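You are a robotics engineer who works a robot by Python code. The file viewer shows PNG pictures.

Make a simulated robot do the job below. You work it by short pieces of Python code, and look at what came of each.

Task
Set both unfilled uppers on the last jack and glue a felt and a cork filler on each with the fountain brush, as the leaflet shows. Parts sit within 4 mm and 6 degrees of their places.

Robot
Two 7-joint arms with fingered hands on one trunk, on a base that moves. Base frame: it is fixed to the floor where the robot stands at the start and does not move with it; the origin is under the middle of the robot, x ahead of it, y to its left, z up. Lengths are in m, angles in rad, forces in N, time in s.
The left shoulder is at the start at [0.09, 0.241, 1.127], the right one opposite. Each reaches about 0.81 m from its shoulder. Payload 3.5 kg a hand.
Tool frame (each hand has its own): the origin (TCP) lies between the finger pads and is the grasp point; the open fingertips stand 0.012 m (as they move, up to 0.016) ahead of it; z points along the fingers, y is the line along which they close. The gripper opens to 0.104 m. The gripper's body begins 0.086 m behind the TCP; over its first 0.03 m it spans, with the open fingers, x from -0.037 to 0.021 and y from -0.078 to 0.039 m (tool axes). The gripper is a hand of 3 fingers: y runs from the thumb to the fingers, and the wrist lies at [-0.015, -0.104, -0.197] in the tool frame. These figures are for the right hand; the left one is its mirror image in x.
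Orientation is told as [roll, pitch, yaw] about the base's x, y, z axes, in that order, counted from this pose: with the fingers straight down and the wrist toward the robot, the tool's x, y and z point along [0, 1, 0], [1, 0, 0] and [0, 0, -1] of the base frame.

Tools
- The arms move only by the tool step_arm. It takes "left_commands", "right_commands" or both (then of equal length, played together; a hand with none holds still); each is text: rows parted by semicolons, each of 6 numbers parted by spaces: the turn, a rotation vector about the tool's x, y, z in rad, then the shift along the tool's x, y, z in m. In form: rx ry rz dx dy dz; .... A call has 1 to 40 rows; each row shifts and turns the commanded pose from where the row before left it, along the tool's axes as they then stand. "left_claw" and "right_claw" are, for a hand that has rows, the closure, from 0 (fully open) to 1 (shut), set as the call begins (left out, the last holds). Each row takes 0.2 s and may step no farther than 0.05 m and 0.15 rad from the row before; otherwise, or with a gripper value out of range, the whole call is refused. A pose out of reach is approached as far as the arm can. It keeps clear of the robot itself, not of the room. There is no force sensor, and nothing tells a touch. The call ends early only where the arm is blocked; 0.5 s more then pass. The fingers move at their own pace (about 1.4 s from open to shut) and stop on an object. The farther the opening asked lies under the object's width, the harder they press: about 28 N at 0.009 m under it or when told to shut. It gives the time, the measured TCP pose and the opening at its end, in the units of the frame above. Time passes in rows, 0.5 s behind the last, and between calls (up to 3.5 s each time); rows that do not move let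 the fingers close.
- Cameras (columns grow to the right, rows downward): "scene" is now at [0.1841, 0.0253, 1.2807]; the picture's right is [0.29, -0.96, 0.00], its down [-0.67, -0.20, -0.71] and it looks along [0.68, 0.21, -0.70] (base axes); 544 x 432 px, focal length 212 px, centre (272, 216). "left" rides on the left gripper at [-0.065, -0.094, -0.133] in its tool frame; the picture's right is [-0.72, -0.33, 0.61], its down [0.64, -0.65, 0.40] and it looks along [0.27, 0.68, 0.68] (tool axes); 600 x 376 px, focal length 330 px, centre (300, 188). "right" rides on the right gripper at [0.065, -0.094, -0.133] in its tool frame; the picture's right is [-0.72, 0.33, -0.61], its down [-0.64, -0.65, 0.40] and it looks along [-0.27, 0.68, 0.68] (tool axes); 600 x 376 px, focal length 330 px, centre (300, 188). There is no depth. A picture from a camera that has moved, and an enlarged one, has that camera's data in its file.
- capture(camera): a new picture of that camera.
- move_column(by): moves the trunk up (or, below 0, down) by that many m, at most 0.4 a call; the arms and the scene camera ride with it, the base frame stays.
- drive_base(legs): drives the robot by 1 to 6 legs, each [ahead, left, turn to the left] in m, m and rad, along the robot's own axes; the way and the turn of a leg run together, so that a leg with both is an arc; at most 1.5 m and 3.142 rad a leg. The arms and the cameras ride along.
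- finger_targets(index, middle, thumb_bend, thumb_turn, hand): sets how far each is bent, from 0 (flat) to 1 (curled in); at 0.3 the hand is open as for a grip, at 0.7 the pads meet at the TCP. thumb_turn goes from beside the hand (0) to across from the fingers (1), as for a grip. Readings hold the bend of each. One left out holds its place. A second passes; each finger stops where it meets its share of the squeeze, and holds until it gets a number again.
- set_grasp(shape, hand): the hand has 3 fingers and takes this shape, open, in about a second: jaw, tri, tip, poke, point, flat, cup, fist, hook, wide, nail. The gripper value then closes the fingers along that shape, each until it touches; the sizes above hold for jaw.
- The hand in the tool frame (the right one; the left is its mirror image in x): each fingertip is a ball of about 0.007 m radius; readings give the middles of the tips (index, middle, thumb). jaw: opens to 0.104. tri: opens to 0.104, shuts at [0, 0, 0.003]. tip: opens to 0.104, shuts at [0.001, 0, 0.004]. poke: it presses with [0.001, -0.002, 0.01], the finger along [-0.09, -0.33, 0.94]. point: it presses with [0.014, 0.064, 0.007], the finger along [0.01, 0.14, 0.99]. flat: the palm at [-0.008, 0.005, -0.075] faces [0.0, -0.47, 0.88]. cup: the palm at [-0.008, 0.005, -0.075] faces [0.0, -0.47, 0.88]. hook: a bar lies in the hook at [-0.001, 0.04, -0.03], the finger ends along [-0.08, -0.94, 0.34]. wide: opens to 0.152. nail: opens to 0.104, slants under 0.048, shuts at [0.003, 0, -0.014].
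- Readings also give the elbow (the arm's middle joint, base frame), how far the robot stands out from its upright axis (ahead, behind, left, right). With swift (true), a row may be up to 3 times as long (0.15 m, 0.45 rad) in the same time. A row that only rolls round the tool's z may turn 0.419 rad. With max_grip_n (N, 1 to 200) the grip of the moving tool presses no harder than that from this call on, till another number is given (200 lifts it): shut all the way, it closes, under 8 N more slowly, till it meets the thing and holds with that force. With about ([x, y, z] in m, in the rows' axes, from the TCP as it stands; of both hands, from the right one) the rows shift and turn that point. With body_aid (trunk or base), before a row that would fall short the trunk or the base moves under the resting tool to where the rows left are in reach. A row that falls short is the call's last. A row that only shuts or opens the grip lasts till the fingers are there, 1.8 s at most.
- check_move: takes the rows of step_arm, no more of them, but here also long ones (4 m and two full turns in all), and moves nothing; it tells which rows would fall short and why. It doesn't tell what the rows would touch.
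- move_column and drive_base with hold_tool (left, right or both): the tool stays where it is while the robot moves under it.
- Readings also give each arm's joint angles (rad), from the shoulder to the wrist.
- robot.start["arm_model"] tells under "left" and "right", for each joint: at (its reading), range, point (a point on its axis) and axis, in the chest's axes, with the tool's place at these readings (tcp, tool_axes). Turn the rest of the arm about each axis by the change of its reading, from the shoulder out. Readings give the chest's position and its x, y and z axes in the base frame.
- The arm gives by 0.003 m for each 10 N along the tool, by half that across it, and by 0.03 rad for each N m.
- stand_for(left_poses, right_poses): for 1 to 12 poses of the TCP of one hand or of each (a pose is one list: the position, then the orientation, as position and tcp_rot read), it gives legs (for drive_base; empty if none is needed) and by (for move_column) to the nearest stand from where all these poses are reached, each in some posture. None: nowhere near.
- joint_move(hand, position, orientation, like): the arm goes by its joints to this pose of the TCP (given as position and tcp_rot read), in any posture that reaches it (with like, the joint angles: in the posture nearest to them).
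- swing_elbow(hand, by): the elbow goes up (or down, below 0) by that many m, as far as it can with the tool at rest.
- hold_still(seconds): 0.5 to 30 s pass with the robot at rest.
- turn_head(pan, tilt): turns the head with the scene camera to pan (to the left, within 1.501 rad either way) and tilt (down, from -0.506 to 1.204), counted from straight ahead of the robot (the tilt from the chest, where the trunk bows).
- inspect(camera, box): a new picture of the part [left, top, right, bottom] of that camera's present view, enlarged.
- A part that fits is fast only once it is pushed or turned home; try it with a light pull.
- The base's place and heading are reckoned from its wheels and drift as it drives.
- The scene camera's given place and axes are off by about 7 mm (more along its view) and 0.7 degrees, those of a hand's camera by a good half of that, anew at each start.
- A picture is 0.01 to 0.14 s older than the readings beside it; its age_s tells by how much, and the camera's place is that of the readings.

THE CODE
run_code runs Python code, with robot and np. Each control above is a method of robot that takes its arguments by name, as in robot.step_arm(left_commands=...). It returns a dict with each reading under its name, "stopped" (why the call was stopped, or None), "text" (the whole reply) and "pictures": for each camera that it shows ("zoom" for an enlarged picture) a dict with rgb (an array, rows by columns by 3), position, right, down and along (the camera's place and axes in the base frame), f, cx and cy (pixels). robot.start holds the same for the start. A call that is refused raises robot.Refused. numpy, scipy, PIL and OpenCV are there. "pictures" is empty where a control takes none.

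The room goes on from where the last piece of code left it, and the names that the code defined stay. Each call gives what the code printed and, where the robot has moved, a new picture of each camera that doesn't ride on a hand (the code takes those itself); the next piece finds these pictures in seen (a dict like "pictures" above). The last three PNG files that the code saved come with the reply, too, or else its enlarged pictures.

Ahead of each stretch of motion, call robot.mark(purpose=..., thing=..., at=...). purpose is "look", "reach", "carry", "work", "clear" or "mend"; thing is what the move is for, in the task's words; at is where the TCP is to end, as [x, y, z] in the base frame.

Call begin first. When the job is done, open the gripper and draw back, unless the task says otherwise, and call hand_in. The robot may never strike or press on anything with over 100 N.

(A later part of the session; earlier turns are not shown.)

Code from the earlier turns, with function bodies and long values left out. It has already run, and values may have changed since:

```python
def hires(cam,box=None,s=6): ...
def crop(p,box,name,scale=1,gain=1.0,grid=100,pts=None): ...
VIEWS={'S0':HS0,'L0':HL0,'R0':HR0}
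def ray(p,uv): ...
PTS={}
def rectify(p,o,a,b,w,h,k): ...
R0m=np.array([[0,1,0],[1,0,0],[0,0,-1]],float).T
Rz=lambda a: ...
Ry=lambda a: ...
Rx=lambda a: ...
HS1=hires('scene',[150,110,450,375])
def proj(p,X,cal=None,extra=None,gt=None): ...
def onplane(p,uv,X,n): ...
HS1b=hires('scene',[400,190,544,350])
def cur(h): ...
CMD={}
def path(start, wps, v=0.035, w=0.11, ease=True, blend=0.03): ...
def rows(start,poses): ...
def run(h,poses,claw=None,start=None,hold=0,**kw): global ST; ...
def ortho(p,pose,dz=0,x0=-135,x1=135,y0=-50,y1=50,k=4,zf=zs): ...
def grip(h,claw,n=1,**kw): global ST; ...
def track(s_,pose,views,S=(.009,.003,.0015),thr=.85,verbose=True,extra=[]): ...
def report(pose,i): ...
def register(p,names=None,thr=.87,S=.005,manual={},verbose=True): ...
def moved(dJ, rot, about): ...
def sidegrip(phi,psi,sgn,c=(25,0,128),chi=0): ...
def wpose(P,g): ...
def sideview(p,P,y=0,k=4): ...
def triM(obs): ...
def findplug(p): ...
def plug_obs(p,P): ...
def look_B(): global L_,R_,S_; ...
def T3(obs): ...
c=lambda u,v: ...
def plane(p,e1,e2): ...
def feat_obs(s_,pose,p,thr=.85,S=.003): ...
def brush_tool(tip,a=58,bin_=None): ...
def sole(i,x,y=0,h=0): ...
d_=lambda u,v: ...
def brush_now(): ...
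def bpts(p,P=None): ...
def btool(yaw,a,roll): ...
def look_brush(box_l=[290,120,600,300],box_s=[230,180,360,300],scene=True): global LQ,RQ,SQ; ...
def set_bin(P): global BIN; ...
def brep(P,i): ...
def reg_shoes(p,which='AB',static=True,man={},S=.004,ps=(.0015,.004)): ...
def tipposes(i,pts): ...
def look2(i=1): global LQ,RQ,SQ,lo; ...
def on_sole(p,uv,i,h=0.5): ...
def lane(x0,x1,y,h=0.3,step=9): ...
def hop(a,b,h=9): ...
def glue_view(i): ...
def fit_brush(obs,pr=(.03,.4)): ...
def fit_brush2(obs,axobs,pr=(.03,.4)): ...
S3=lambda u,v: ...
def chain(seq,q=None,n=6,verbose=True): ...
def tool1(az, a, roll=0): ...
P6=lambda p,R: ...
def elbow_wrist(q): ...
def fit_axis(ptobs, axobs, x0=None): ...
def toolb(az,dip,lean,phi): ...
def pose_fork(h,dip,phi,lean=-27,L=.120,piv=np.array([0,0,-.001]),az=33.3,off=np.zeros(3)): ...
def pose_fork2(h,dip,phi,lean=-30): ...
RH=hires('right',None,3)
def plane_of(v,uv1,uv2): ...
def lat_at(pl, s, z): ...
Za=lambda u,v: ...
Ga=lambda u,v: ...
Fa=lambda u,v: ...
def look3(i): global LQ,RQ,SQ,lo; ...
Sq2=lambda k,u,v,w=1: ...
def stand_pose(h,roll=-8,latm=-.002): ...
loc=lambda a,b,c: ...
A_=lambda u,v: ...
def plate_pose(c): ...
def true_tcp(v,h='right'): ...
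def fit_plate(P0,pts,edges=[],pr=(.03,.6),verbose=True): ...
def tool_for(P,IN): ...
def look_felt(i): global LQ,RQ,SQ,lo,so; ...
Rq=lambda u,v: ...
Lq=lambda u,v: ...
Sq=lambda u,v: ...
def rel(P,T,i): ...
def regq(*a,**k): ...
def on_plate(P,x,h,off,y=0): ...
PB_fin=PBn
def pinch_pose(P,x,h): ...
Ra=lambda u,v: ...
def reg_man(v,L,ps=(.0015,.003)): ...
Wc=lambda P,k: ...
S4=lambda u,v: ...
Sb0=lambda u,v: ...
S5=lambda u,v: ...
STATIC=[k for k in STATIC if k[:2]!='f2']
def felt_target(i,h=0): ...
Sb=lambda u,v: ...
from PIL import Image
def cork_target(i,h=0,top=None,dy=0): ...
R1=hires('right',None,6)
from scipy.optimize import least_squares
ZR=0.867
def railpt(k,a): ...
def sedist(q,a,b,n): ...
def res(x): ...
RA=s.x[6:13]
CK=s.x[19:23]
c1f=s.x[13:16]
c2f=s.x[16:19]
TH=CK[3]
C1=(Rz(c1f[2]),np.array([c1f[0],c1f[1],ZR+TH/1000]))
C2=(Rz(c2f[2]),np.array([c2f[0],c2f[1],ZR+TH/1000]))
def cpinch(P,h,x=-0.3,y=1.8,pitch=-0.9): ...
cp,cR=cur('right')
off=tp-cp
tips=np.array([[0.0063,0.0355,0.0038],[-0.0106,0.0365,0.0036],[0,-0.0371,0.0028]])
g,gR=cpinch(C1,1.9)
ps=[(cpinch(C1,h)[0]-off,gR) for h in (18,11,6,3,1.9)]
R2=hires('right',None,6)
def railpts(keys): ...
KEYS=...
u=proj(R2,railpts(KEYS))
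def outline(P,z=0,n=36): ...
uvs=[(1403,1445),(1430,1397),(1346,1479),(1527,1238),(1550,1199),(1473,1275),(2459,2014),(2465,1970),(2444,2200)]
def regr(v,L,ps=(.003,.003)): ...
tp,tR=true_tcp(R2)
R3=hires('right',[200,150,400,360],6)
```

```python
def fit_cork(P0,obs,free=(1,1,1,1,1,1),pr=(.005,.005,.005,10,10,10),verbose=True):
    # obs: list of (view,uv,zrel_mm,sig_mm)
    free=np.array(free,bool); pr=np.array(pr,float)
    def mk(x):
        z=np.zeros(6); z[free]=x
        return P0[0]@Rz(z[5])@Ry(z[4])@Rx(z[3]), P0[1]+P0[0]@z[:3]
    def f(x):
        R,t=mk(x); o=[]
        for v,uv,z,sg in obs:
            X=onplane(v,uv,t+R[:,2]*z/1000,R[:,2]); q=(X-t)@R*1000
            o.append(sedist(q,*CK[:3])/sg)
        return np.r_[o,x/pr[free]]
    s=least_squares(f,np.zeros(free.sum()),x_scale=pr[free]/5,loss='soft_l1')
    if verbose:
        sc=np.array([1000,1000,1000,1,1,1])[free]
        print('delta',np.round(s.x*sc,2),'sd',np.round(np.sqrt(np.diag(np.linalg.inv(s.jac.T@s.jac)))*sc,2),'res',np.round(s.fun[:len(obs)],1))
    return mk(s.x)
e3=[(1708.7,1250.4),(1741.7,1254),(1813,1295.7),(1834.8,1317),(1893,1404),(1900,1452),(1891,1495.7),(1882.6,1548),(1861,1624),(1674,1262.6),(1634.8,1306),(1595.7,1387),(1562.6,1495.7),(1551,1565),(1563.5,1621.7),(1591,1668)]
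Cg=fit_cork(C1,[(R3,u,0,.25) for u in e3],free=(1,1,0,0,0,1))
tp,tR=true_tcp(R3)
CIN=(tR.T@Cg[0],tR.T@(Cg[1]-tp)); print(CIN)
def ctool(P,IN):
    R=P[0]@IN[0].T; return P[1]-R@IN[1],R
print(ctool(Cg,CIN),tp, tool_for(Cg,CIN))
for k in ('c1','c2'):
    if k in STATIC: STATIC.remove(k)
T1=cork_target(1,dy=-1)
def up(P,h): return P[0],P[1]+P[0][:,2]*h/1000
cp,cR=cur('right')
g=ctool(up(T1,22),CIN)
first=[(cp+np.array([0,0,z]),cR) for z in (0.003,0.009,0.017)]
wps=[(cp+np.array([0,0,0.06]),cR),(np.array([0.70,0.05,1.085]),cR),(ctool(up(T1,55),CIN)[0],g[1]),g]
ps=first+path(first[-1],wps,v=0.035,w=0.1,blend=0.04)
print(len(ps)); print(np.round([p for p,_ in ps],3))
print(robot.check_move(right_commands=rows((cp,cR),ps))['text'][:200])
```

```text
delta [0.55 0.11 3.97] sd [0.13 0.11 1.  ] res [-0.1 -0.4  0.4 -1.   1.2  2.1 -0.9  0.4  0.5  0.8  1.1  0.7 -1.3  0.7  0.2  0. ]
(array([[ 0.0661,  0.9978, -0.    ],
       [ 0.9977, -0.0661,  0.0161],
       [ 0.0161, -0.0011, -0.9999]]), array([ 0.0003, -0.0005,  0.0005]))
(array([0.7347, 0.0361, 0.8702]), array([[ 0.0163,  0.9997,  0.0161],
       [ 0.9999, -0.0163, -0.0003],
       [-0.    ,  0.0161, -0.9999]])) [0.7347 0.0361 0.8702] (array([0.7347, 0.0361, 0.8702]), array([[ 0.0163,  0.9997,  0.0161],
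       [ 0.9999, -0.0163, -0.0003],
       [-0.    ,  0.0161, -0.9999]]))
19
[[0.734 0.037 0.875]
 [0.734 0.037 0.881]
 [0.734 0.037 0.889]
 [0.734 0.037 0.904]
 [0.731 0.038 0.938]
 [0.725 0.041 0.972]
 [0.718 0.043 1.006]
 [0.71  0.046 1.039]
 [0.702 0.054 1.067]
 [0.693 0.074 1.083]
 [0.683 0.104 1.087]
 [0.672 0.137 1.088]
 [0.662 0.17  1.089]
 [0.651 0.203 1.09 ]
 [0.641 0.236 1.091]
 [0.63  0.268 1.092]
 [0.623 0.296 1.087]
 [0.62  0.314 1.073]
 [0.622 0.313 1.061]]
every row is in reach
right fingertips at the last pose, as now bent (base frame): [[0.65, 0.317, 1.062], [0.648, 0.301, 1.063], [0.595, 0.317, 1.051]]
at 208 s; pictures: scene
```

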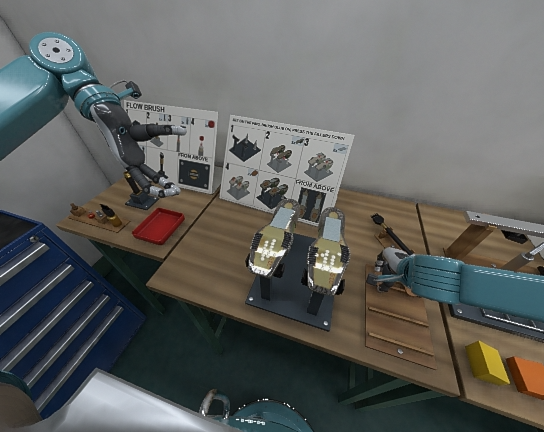

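```python
robot.mark(purpose='carry',thing='first cork filler',at=[float(v) for v in ctool(up(T1,6),CIN)[0]])
r=run('right',ps[:4],start=(cp,cR))
R4=hires('right',[200,150,400,360],6)
def inhand(v,IN):
    tp,tR=true_tcp(v); return tR@IN[0],tp+tR@IN[1]
crop(R4,[1300,1000,2200,2060],'a.png',scale=1.0,gain=1.3,grid=50,pts=proj(R4,outline(inhand(R4,CIN))))
```

```text
t 209.4 stopped None pos [0.7341 0.0365 0.9043] err mm [ 0.1    -0.6     0.1566] rot err deg [ 0.1146 -0.0021  0.0018] open 0.0387
 tips [[0.0061, 0.0282, 0.004], [-0.0119, 0.0259, 0.004], [-0.0001, -0.0288, 0.0027]] q [1.63, 0.759, -1.955, 2.021, 0.63, -1.141, 1.613] chest [0.277, 0.2085, 1.2282]
at 209 s; pictures: scene, a.png
```

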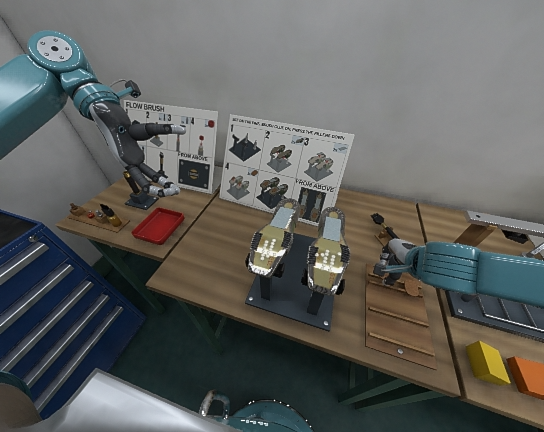

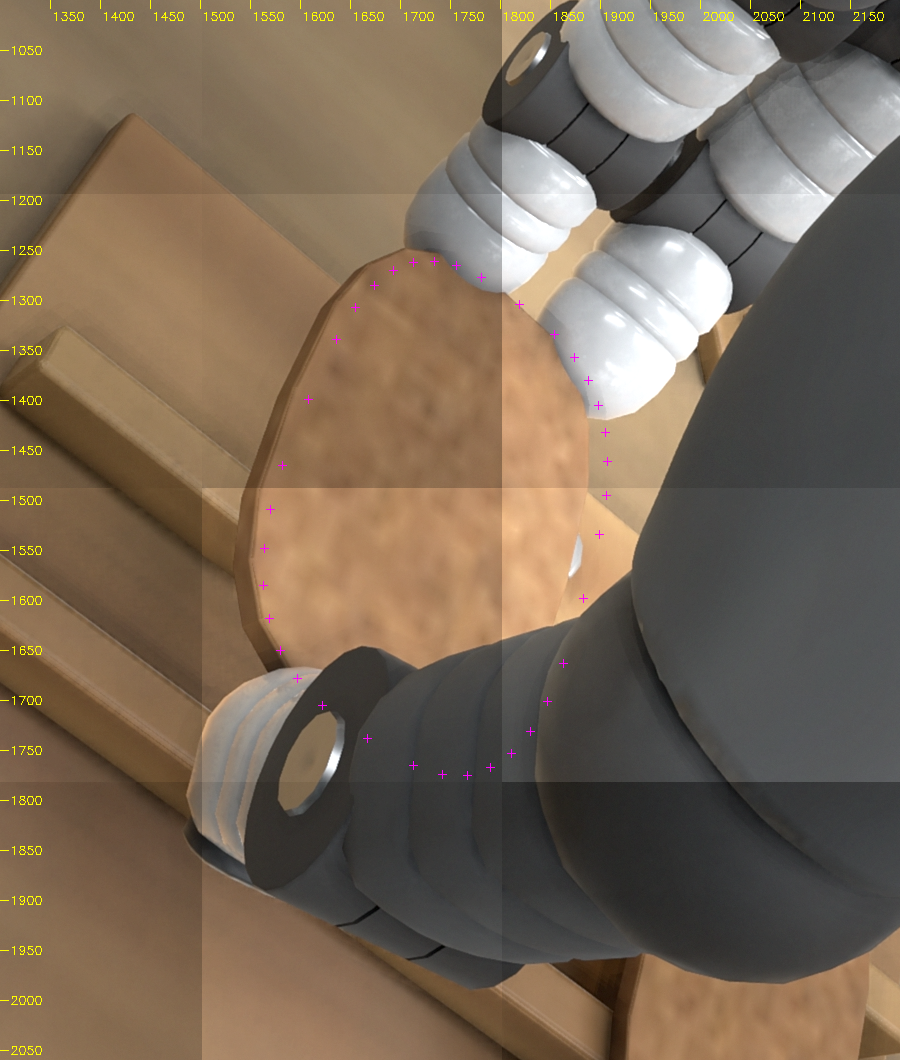

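```python
r=run('right',ps[4:],start=CMD['right'])
RQ=hires('right',None,6); LQ=hires('left',None,6); SQ=hires('scene',None,6); register(SQ)
regq(LQ,'AB',S=.006,ps=(.003,.004)); regq(RQ,'AB',S=.006,ps=(.003,.004))
H=inhand(RQ,CIN)
crop(RQ,[1100,800,2400,2200],'a.png',scale=0.85,gain=1.2,grid=50,pts=proj(RQ,np.r_[outline(H),outline(T1)]))
u=proj(LQ,H[1][None])[0]; print(u)
crop(LQ,[int(u[0]-330),int(u[1]-300),int(u[0]+330),int(u[1]+260)],'b.png',scale=1.9,gain=1.2,grid=50,pts=proj(LQ,np.r_[outline(H),outline(T1)]))
```

```text
t 213.1 stopped None pos [0.6234 0.3138 1.061 ] err mm [ 1.0485  0.4489 -0.1111] rot err deg [-0.1286 -0.2256 -0.22  ] open 0.0383
 tips [[0.0061, 0.0282, 0.004], [-0.0119, 0.0259, 0.004], [-0.0001, -0.0288, 0.0027]] q [1.927, -0.216, -1.698, 1.869, 1.037, -1.827, 2.131] chest [0.2771, 0.2096, 1.2267]
scene 32 med 0.25 -> 0.19 extra [-0.3051  0.2031 -0.2938  0.1978  0.1696  0.1936] ['bFL', 'bFR', 'tB', 'tF', 'bb', 'gTL', 'g1', 'g2', 'g3', 'g4']
left 19 med 3.03 -> 1.55 extra [ 0.5092 -1.2416  0.3201 -4.8319 -1.0796  2.9739] 
right 39 med 1.6 -> 0.33 extra [-0.3255  0.9733  2.0583  2.228  -0.4193 -0.8069] 
[2293.4695 1387.3606]
at 213 s; pictures: scene, a.png, b.png
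```

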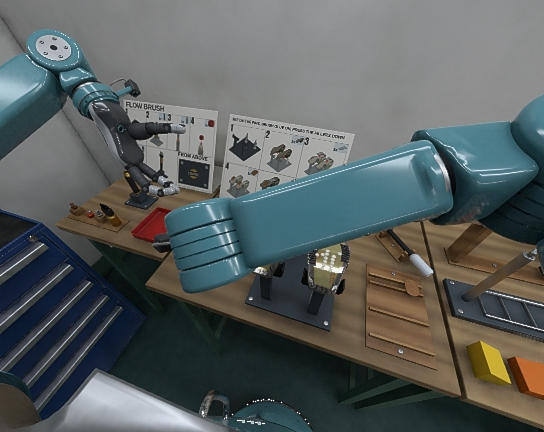

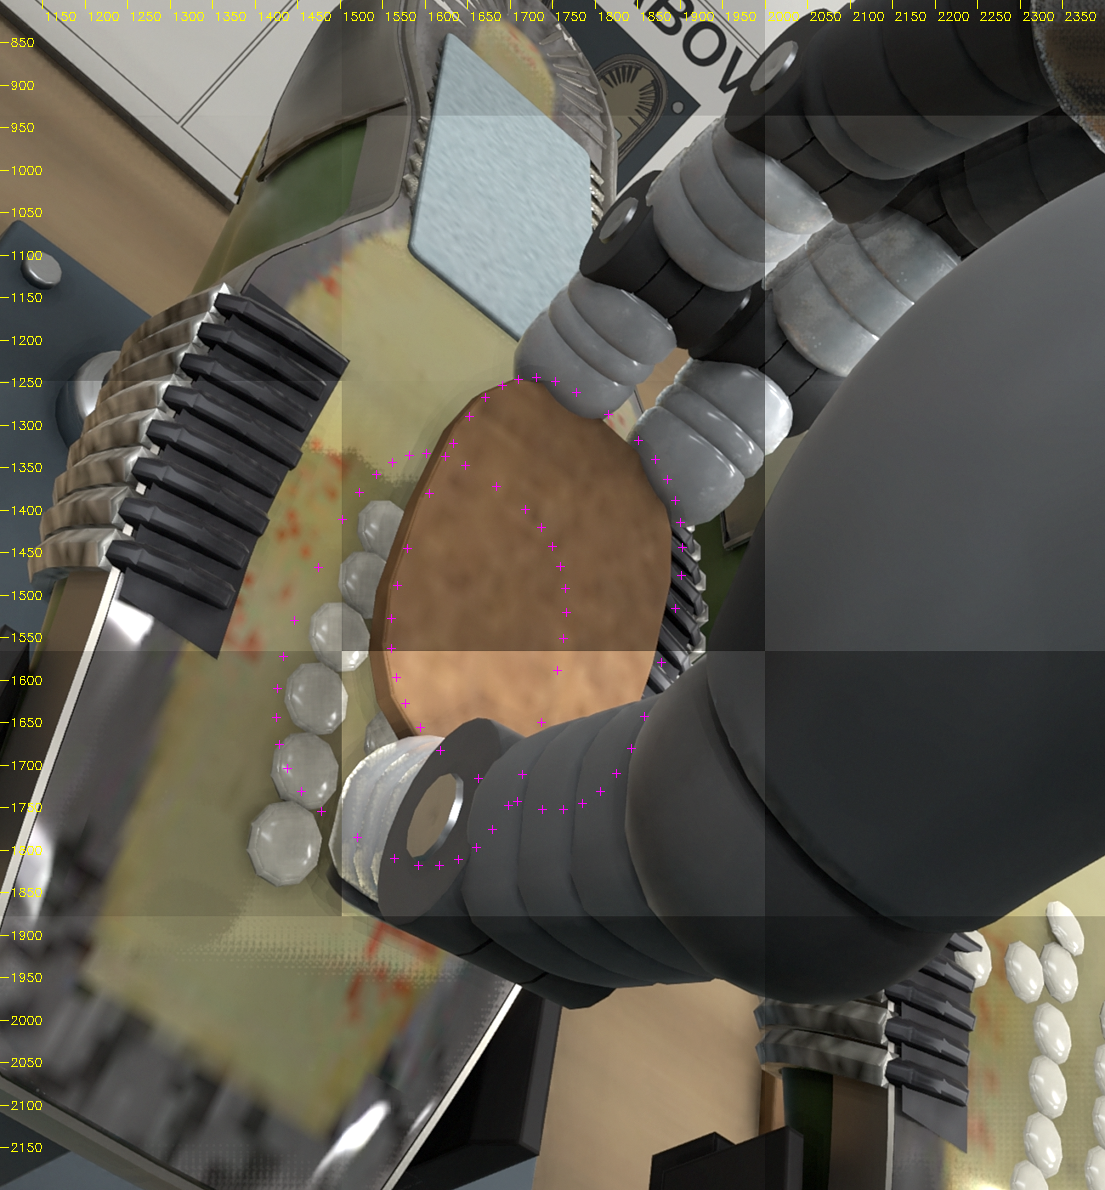

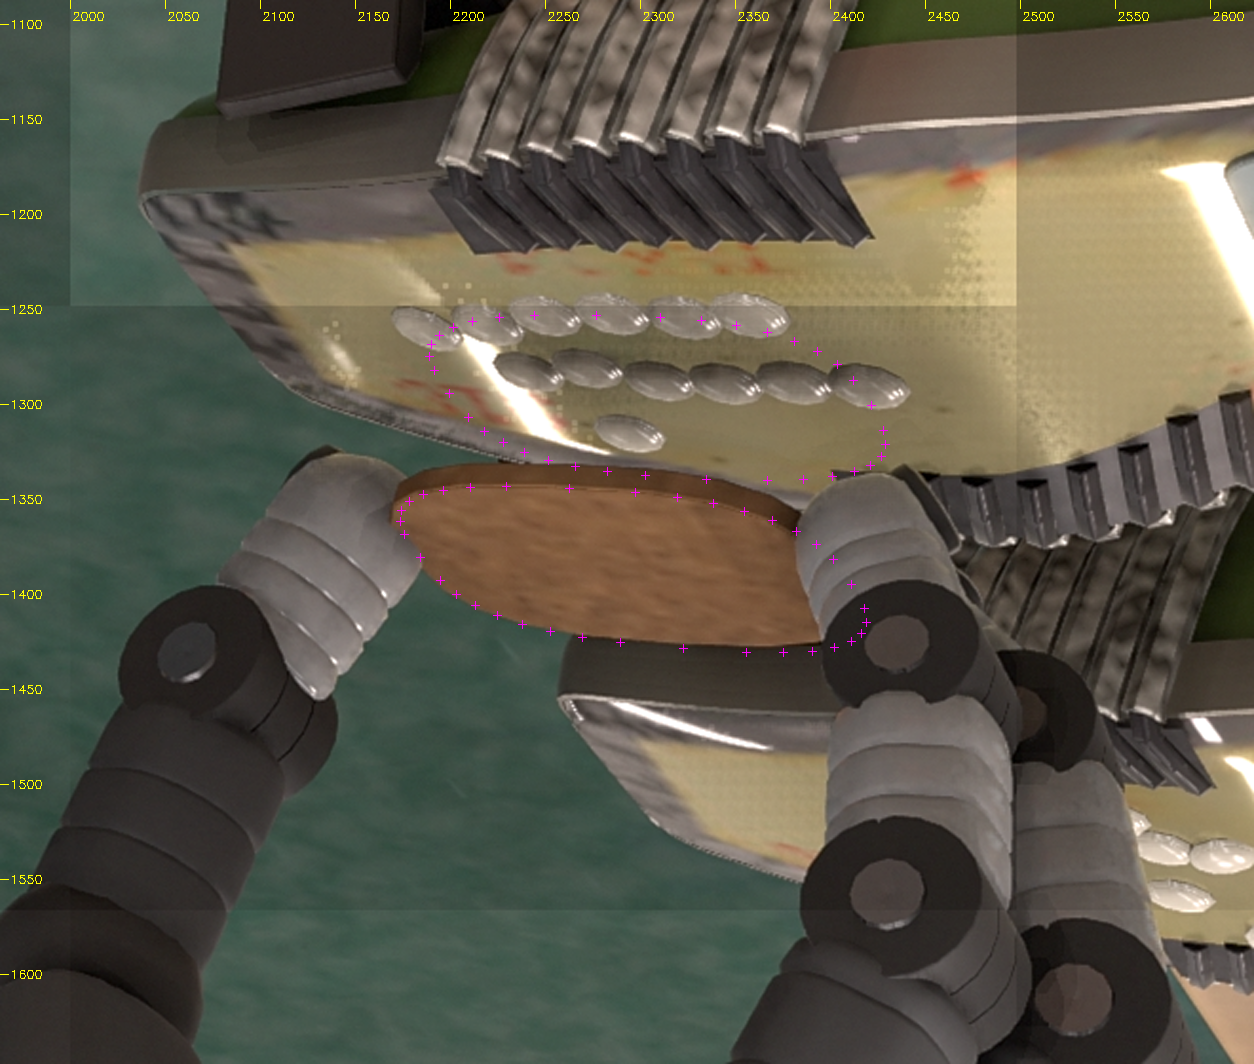

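```python
eR=[(1110+0,0)]
def cp2(o,s,L): return [(o[0]+x/s,o[1]+y/s) for x,y in L]
eR=cp2((1100,800),0.85,[(510,377),(478,402),(447,448),(400,570),(386,640),(397,700),(418,733),(612,426),(632,448),(671,535),(671,575),(660,630),(642,698)])
u=proj(LQ,H[1][None])[0]
eL=cp2((int(u[0]-330),int(u[1]-300)),1.9,[(395,508),(425,492),(480,485),(560,483),(640,491),(720,505),(790,528),(420,565),(470,600),(530,622),(580,634),(680,643),(760,646),(815,644)])
Hf=fit_cork(H,[(RQ,q,0,.3) for q in eR]+[(LQ,q,0,.5) for q in eL])
def relc(P,T):
    from scipy.spatial.transform import Rotation as Ro
    print('offset mm',np.round((P[1]-T[1])@T[0]*1000,1),'rot deg',np.round(np.degrees(Ro.from_matrix(T[0].T@P[0]).as_rotvec()),1))
relc(Hf,T1); relc(H,T1)
print(VIEWS.keys() if isinstance(VIEWS,dict) else len(VIEWS))
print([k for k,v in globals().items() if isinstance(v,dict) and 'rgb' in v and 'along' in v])
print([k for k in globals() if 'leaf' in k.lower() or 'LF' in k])
```

```text
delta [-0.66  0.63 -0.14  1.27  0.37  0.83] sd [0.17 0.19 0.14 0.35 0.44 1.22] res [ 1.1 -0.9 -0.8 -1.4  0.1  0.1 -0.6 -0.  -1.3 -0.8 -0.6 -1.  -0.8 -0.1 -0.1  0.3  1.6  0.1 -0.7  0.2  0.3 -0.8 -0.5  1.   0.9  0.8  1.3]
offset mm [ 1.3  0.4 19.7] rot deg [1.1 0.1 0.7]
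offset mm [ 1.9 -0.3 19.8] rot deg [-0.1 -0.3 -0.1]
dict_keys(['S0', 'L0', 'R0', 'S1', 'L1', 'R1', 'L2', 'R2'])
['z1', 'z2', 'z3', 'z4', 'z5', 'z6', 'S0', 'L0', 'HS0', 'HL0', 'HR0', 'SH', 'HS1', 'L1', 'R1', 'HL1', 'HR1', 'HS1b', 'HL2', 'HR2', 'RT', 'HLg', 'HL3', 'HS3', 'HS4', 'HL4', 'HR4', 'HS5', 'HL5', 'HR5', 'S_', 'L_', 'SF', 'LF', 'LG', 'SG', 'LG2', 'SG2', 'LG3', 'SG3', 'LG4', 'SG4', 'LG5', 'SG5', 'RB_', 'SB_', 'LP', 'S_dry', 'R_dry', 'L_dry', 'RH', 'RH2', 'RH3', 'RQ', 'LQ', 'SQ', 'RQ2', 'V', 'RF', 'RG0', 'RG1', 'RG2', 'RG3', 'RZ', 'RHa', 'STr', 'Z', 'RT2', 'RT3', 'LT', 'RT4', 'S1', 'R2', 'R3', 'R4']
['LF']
at 213 s; pictures: none, as the robot has not moved
```

```python
for k in ['z1','z2','z3','z4','z5','z6','HS0','SH','HS1','HS1b','HR0','HL0']: print(k,globals()[k]['rgb'].shape, globals()[k]['f'])
o=PTS['qBL']; a=PTS['qBR']-PTS['qBL']; a/=np.linalg.norm(a); b=PTS['qFL']-PTS['qBL']; b-=a*(a@b); b/=np.linalg.norm(b)
ims=[]
for v in (HS1b,HS1,RH):
    try:
        im=rectify(v,o-a*0.01-b*0.03,a,b,0.10,0.135,5000); ims.append(im)
    except Exception as e: print(e)
Image.fromarray(np.clip(np.hstack(ims)*1.3,0,255).astype('uint8')).save('a.png')
```

```text
z1 (432, 544, 3) 1220.2
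z2 (432, 544, 3) 915.1
z3 (432, 544, 3) 1016.8
z4 (432, 544, 3) 1536.5
z5 (432, 544, 3) 1600.5
z6 (432, 544, 3) 1830.2
HS0 (2592, 3264, 3) 1270.8000000000002
SH (2592, 3264, 3) 1270.8000000000002
HS1 (2592, 3264, 3) 1270.8000000000002
HS1b (2592, 3264, 3) 1270.8000000000002
HR0 (2256, 3600, 3) 1981.8000000000002
HL0 (2256, 3600, 3) 1981.8000000000002
at 213 s; pictures: a.png
```

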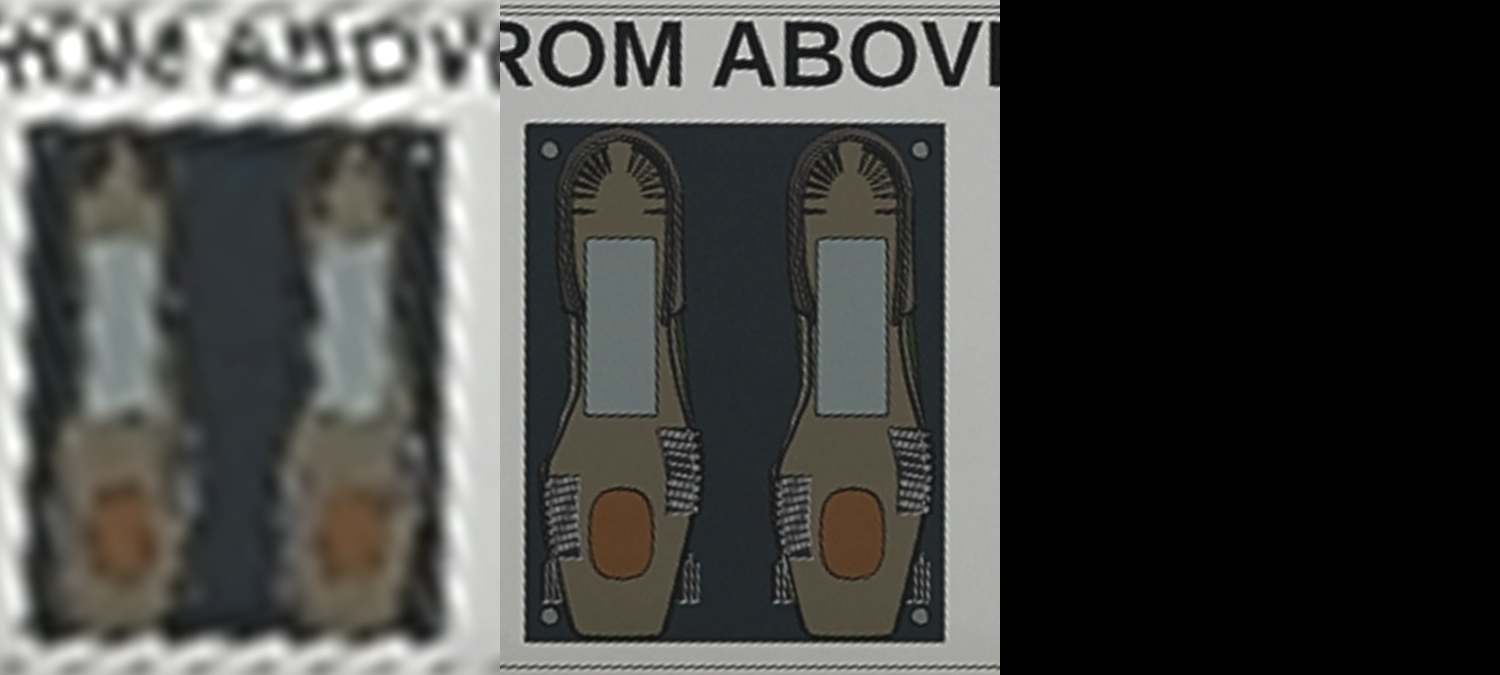

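```python
tp,tR=true_tcp(RQ); cp,cR=cur('right')
CIN=(tR.T@Hf[0],tR.T@(Hf[1]-tp)); off=tp-cp; dR=cR@tR.T
def cpose(T,x,y,h):
    p,R=ctool((T[0],T[1]+T[0]@np.array([x,y,h])/1000),CIN); return p-off,dR@R
robot.mark(purpose='carry',thing='first cork filler',at=[float(v) for v in cpose(T1,1,0,4)[0]])
r=run('right',[cpose(T1,1,0,h) for h in (16,11,7,5,4)],start=(cp,cR))
def look_cork(T,H=None,bx=(1100,800,2400,2200)):
    global RQ,LQ,Lo,Ro_
    RQ=hires('right',None,6); LQ=hires('left',None,6)
    regq(LQ,'AB',S=.006,ps=(.003,.004)); regq(RQ,'AB',S=.006,ps=(.003,.004))
    if H is None: H=inhand(RQ,CIN)
    u=proj(RQ,H[1][None])[0]; Ro_=(int(u[0]-400),int(u[1]-420))
    crop(RQ,[Ro_[0],Ro_[1],Ro_[0]+800,Ro_[1]+840],'a.png',scale=1.4,gain=1.3,grid=50,pts=proj(RQ,outline(H)))
    u=proj(LQ,H[1][None])[0]; Lo=(int(u[0]-250),int(u[1]-180))
    crop(LQ,[Lo[0],Lo[1],Lo[0]+500,Lo[1]+340],'b.png',scale=2.6,gain=1.2,grid=50,pts=proj(LQ,outline(H)))
    relc(H,T); return H
H=look_cork(T1)
```

```text
t 214.3 stopped None pos [0.6241 0.3142 1.0438] err mm [-2.1036  1.2258 -1.83  ] rot err deg [ 0.1014 -0.0033  0.018 ] open 0.0383
 tips [[0.0061, 0.0282, 0.004], [-0.0119, 0.0259, 0.004], [-0.0001, -0.0288, 0.0027]] q [1.845, -0.23, -1.709, 1.845, 0.967, -1.876, 2.115] chest [0.2763, 0.2095, 1.2291]
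left 15 med 3.02 -> 1.79 extra [ 1.1978 -1.3042  0.0177 -4.4665 -2.0472  2.7343] 
right 32 med 2.58 -> 0.37 extra [ 0.2994 -0.0583 -0.0177  2.4005  0.6963 -1.3992] 
offset mm [-1.9  1.9  5. ] rot deg [ 0. -0.  0.]
at 214 s; pictures: scene, a.png, b.png
```

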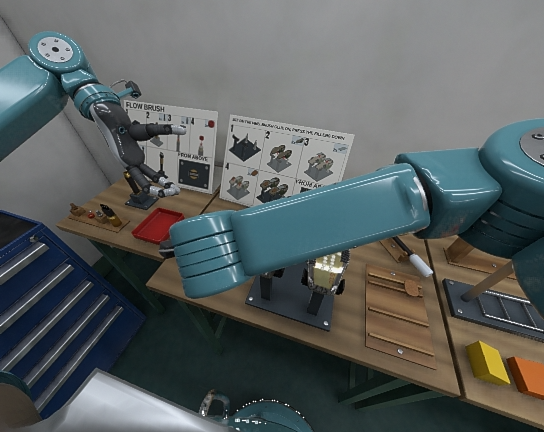

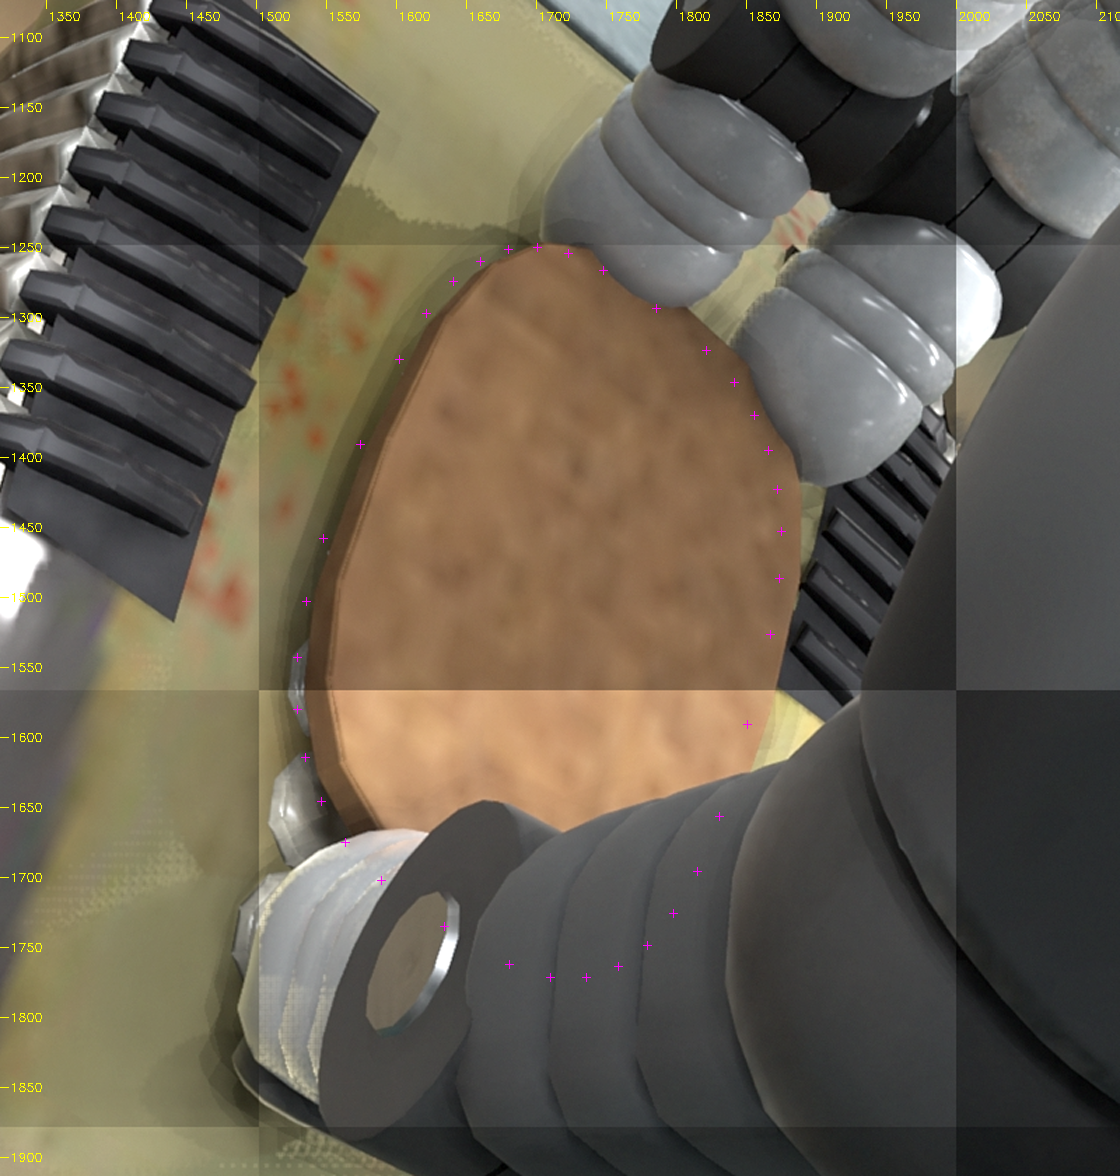

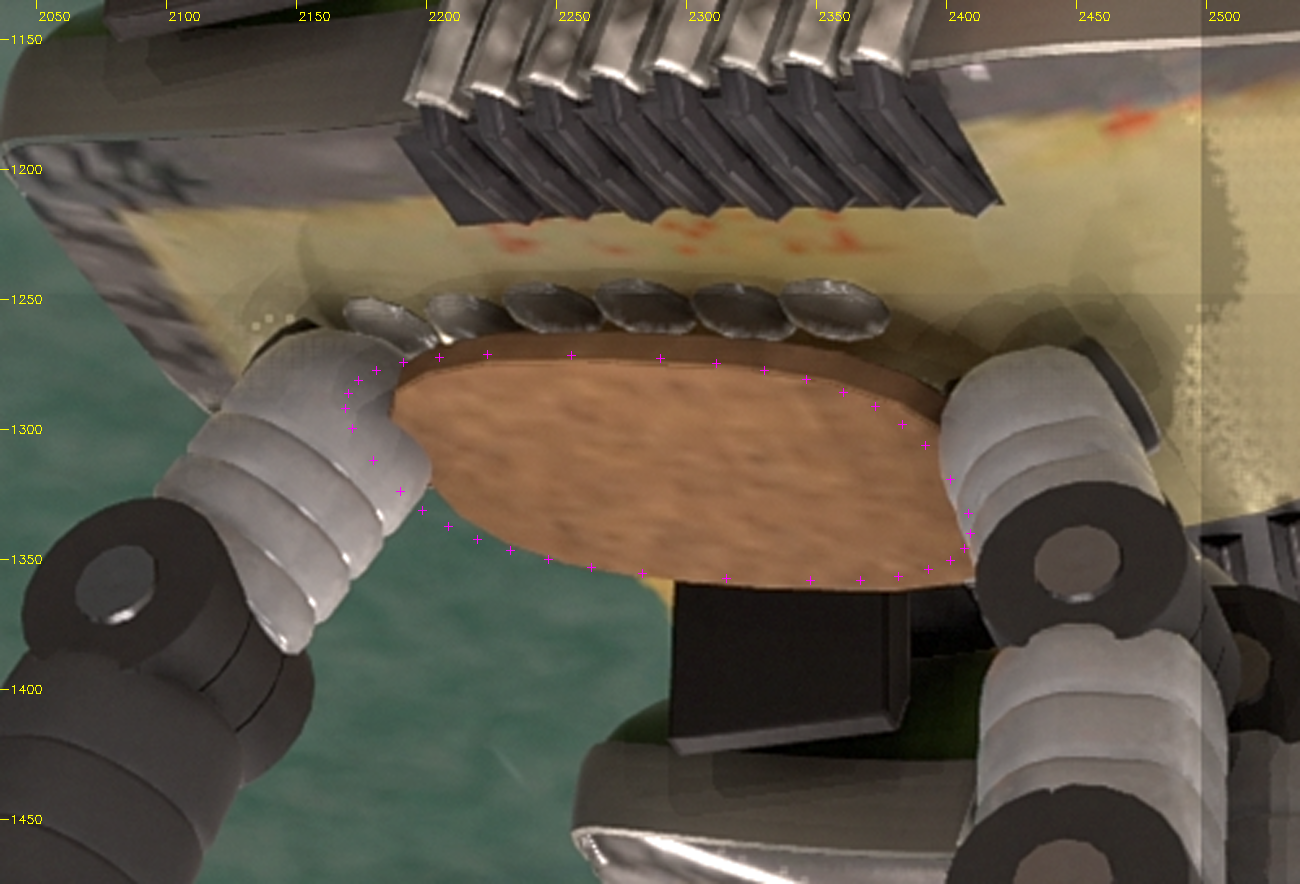

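```python
eR=cp2(Ro_,1.4,[(540,245),(497,262),(440,327),(385,447),(343,570),(331,682),(345,762),(378,825),(690,310),(728,346),(799,482),(800,560),(785,650),(755,768)])
eL=cp2(Lo,2.6,[(398,388),(435,370),(510,361),(630,363),(720,367),(810,378),(885,402),(935,427),(440,495),(500,538),(560,560),(640,576),(780,588),(880,591),(965,583)])
Hf=fit_cork(H,[(RQ,q,0,.3) for q in eR]+[(LQ,q,0,.5) for q in eL]); relc(Hf,T1)
Hr=fit_cork(H,[(RQ,q,0,.3) for q in eR],free=(1,1,0,0,0,1)); relc(Hr,T1)
print(cur('right')[0], RQ['position'], RQ.get('tcp'), [k for k in RQ if k!='rgb'])
pB=track('B',PB_fin,[RQ,LQ]); report(pB,1)
```

```text
delta [ 2.23 -1.9  -0.64 -0.13 -0.31  0.35] sd [0.15 0.15 0.12 0.32 0.4  1.01] res [-0.5 -0.1  0.3  0.3  0.2 -0.3 -0.4 -0.4 -0.1 -0.8 -0.3 -0.6 -0.5 -0.2 -0.2  0.2  0.2 -0.2 -0.1  0.2 -0.5 -0.1 -0.7 -0.4 -0.1  0.2  0.6  0.9  1.1]
offset mm [ 0.3 -0.   4.3] rot deg [-0.1 -0.3  0.4]
delta [ 1.68 -1.55  0.65] sd [0.17 0.11 0.84] res [-0.7 -0.4 -0.1  0.1  0.1 -0.3 -0.5 -0.7  0.2 -0.5  0.1 -0.4 -0.6 -0.5]
offset mm [-0.2  0.3  5. ] rot deg [ 0.  -0.   0.7]
[0.6241 0.3142 1.0438] [0.5127 0.3937 1.1499] None ['position', 'right', 'down', 'along', 'f', 'cx', 'cy', 'age_s', 'cam', 's', 'extra', '_R']
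{'rlT1': 1.0, 'rlT2': 1.6, 'rt0': 0.3, 'llT1': 0.1, 'llT2': 0.2, 'lt0': 0.5, 'lt8': 0.3} sd [ 0.1327  0.3581  0.3132 11.7746  3.2864  3.4215]
euler deg [-2.9848 -0.4475 -0.4923] hole [ 0.1097 -4.6912  1.1944] heel [-0.5005 -0.3639  1.0793] toe [-0.6348  2.3113 -0.4325]
at 214 s; pictures: none, as the robot has not moved
```

```python
cp,cR=cur('right')
robot.mark(purpose='clear',thing='first cork filler',at=[float(v) for v in cp+T1[0][:,2]*0.013])
n=T1[0][:,2]
r=run('right',[(cp+n*h/1000,cR) for h in (0,0,0,0,3,8,13)],start=(cp,cR),claw=0.52)
H=look_cork(T1,H=up(T1,-1.3))
```

```text
t 216.9 stopped None pos [0.6225 0.3134 1.0577] err mm [ 0.9673 -1.193   1.1621] rot err deg [-0.0617 -0.051   0.0445] open 0.0491
 tips [[0.0064, 0.0325, 0.0041], [-0.0108, 0.0318, 0.0042], [0.0, -0.0326, 0.003]] q [1.862, -0.23, -1.676, 1.848, 0.988, -1.895, 2.103] chest [0.2762, 0.2094, 1.2291]
left 17 med 2.76 -> 1.55 extra [ 1.121  -2.2144  0.2204 -5.9083 -1.8408  3.9856] 
right 38 med 1.71 -> 0.43 extra [-0.5247  0.261  -0.5658  0.4985 -0.2873 -0.6834] 
offset mm [ 0.   0.  -1.3] rot deg [0. 0. 0.]
at 217 s; pictures: scene, a.png, b.png
```

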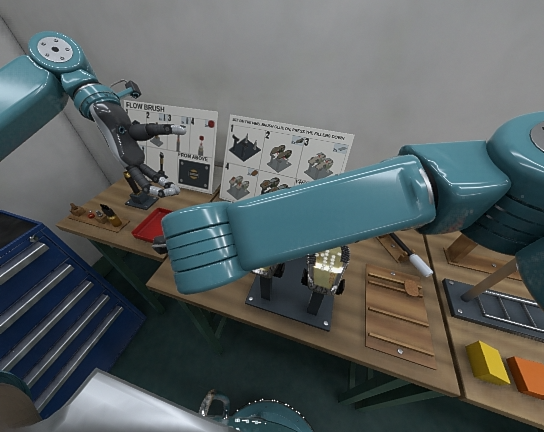

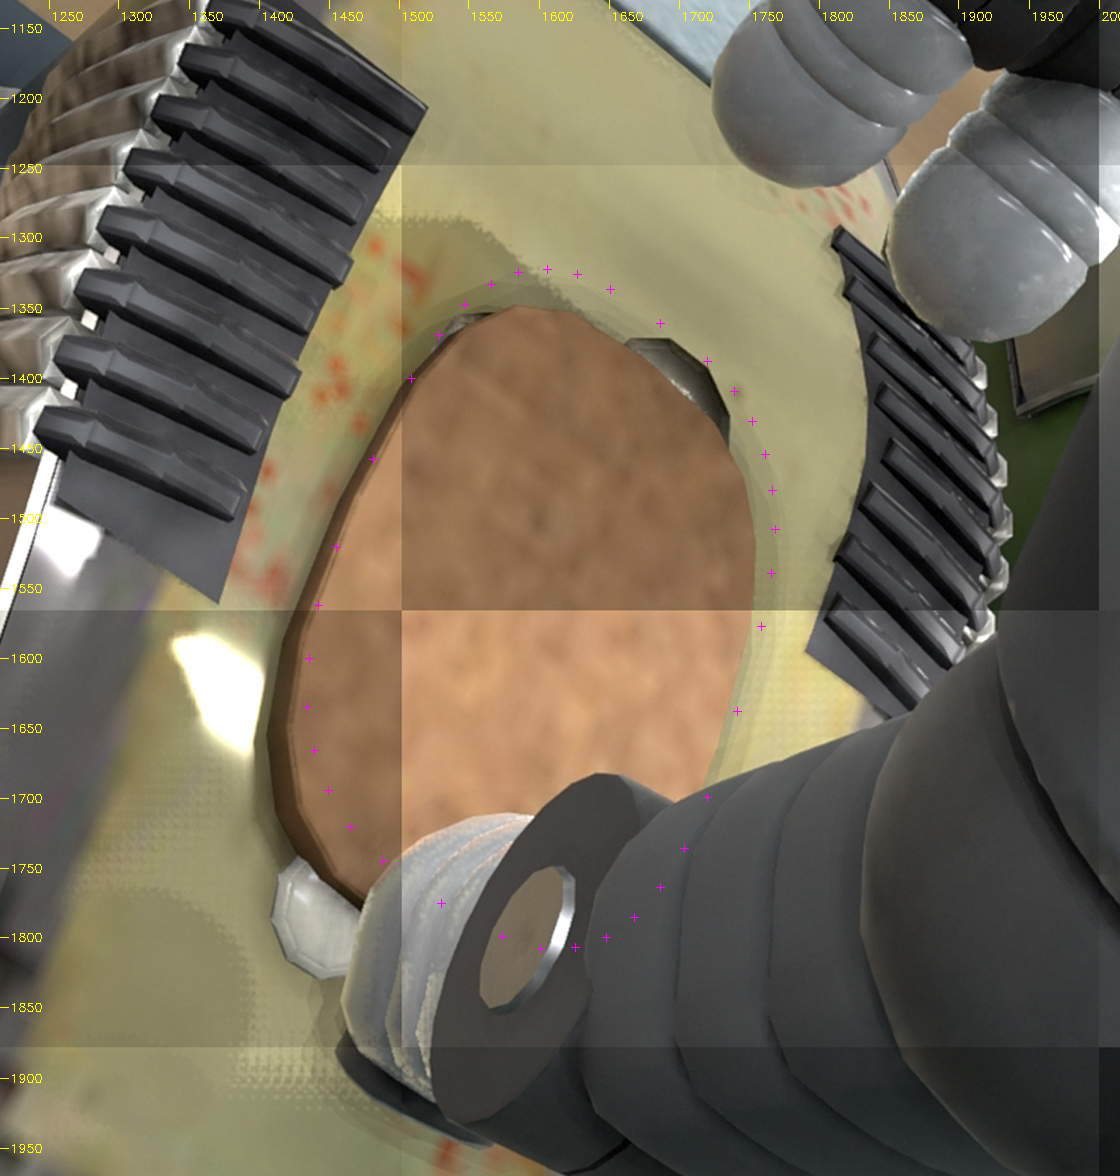

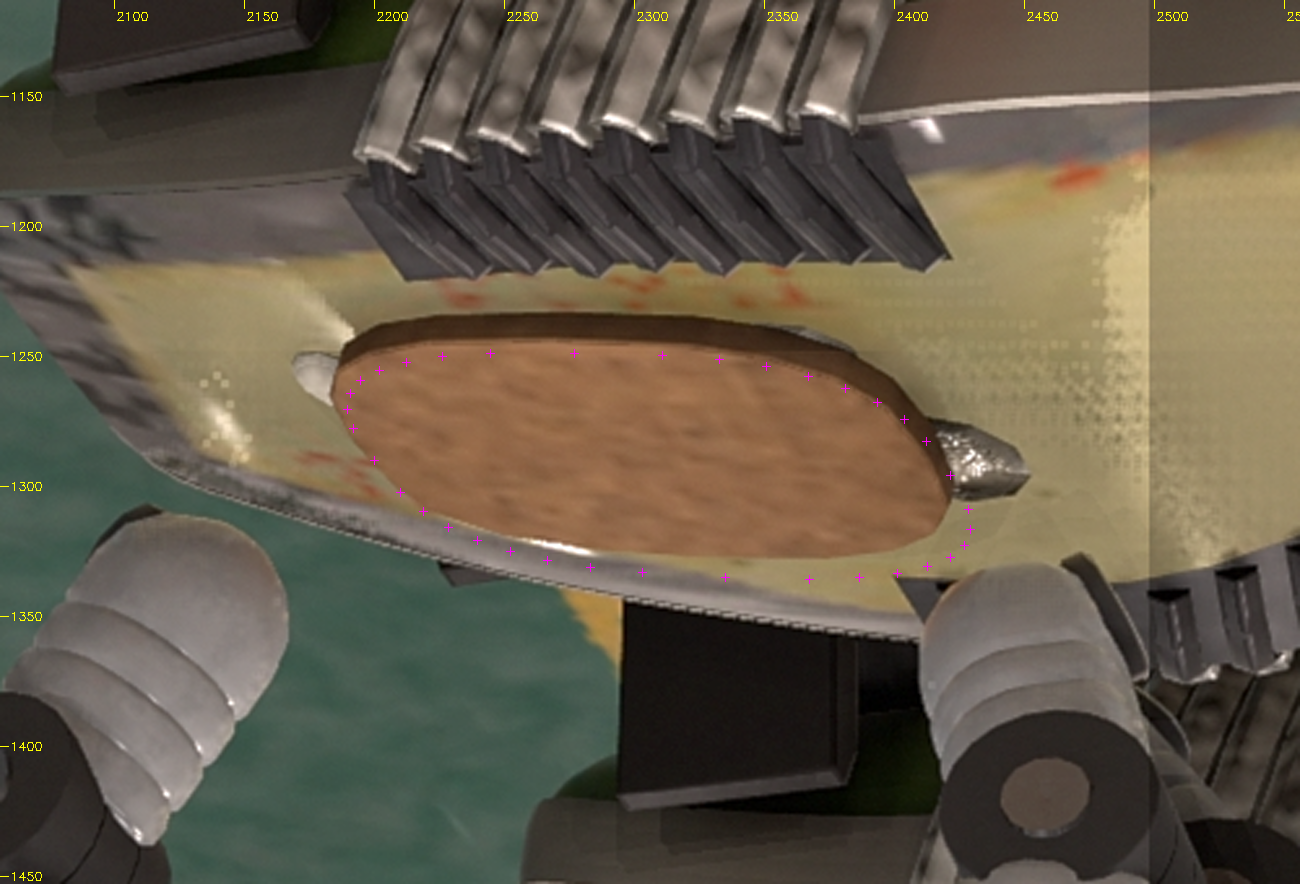

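```python
eR=cp2(Ro_,1.4,[(517,306),(470,326),(413,385),(352,505),(303,638),(288,725),(298,802),(330,868),(365,903),(567,313),(630,345),(690,402),(722,436),(748,488),(756,545),(752,620),(732,700),(706,785)])
eL=cp2(Lo,2.6,[(332,385),(340,366),(375,347),(450,338),(570,339),(680,345),(765,354),(850,381),(905,420),(940,465),(950,500),(935,535),(885,552),(800,558),(690,556),(590,548),(500,535),(440,515),(375,470),(345,425)])
K1=fit_cork(H,[(RQ,q,0,.3) for q in eR]+[(LQ,q,0,.5) for q in eL]); relc(K1,T1); relc(K1,cork_target(1))
print(K1[1], (K1[1]-PB_fin[1])@PB_fin[0]*1000)
print(sole(1,-75.6,0,0),(sole(1,-75.6,0,0)-PB_fin[1])@PB_fin[0]*1000,(T1[1]-PB_fin[1])@PB_fin[0]*1000)
```

```text
delta [-2.03 -0.59 -1.84  0.71  0.4  -1.  ] sd [0.11 0.13 0.11 0.32 0.35 0.89] res [ 0.2 -0.1  0.3 -0.1 -0.7 -0.2 -0.2  0.2  0.1 -0.   1.1 -0.7  0.2  0.6 -0.1  0.1 -0.1  0.3  0.   0.5  1.   0.5 -0.1 -0.6  0.2  0.1 -0.1  0.5 -0.2
 -0.  -0.2 -0.4 -0.1 -0.6  0.3  0.5  0.6 -0.1]
offset mm [-2.  -0.6 -3.1] rot deg [ 0.7  0.4 -1. ]
offset mm [-2.  -1.6 -3.1] rot deg [ 0.7  0.4 -1. ]
[0.6249 0.3124 1.0355] [-77.757   -1.5888 172.3134]
[0.6271 0.3139 1.035 ] [-75.6     -0.     171.8545] [-76.353  -1.    175.783]
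at 217 s; pictures: none, as the robot has not moved
```

```python
def tri(obs):
    A=np.zeros((3,3));b=np.zeros(3)
    for v,uv in obs:
        o,d=ray(v,uv); d=d/np.linalg.norm(d); M=np.eye(3)-np.outer(d,d); A+=M; b+=M@o
    X=np.linalg.solve(A,b); return X
def shoe(X,P): return np.round((X-P[1])@P[0]*1000,1)
try:
    for nm,a_,b_ in [('L heel',(428,107),(952,259)),('L toe',(219,603),(405,280)),('R toe',(806,651),(895,577))]:
        X=tri([(RQ,cp2(Ro_,1.4,[a_])[0]),(LQ,cp2(Lo,2.6,[b_])[0])]); print(nm,shoe(X,PB_fin))
except Exception as e: print(e, ray(RQ,(1,1)))
o=PTS['qBL']; a=PTS['qBR']-PTS['qBL']; a/=np.linalg.norm(a); b=PTS['qFL']-PTS['qBL']; b-=a*(a@b); b/=np.linalg.norm(b)
im=rectify(HS1,o-a*0.01+b*0.045,a,b,0.045,0.056,20000)
import cv2
im=np.clip(im*1.8,0,255).astype('uint8').copy()
for k in range(0,im.shape[0],100): cv2.putText(im,str(k),(0,k+5),0,.45,(255,255,0),1); cv2.line(im,(35,k),(50,k),(255,255,0),1)
Image.fromarray(im).save('a.png')
im=ortho(RQ,PB_fin,dz=-1.5,x0=-135,x1=-10,k=8)
Image.fromarray(np.clip(np.array(im)*1.2,0,255).astype('uint8')).save('b.png')
```

```text
L heel [-46.6  20.6 175.8]
L toe [-87.9  19.1 168.7]
R toe [-65.2 -23.7 172.1]
at 217 s; pictures: a.png, b.png
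```

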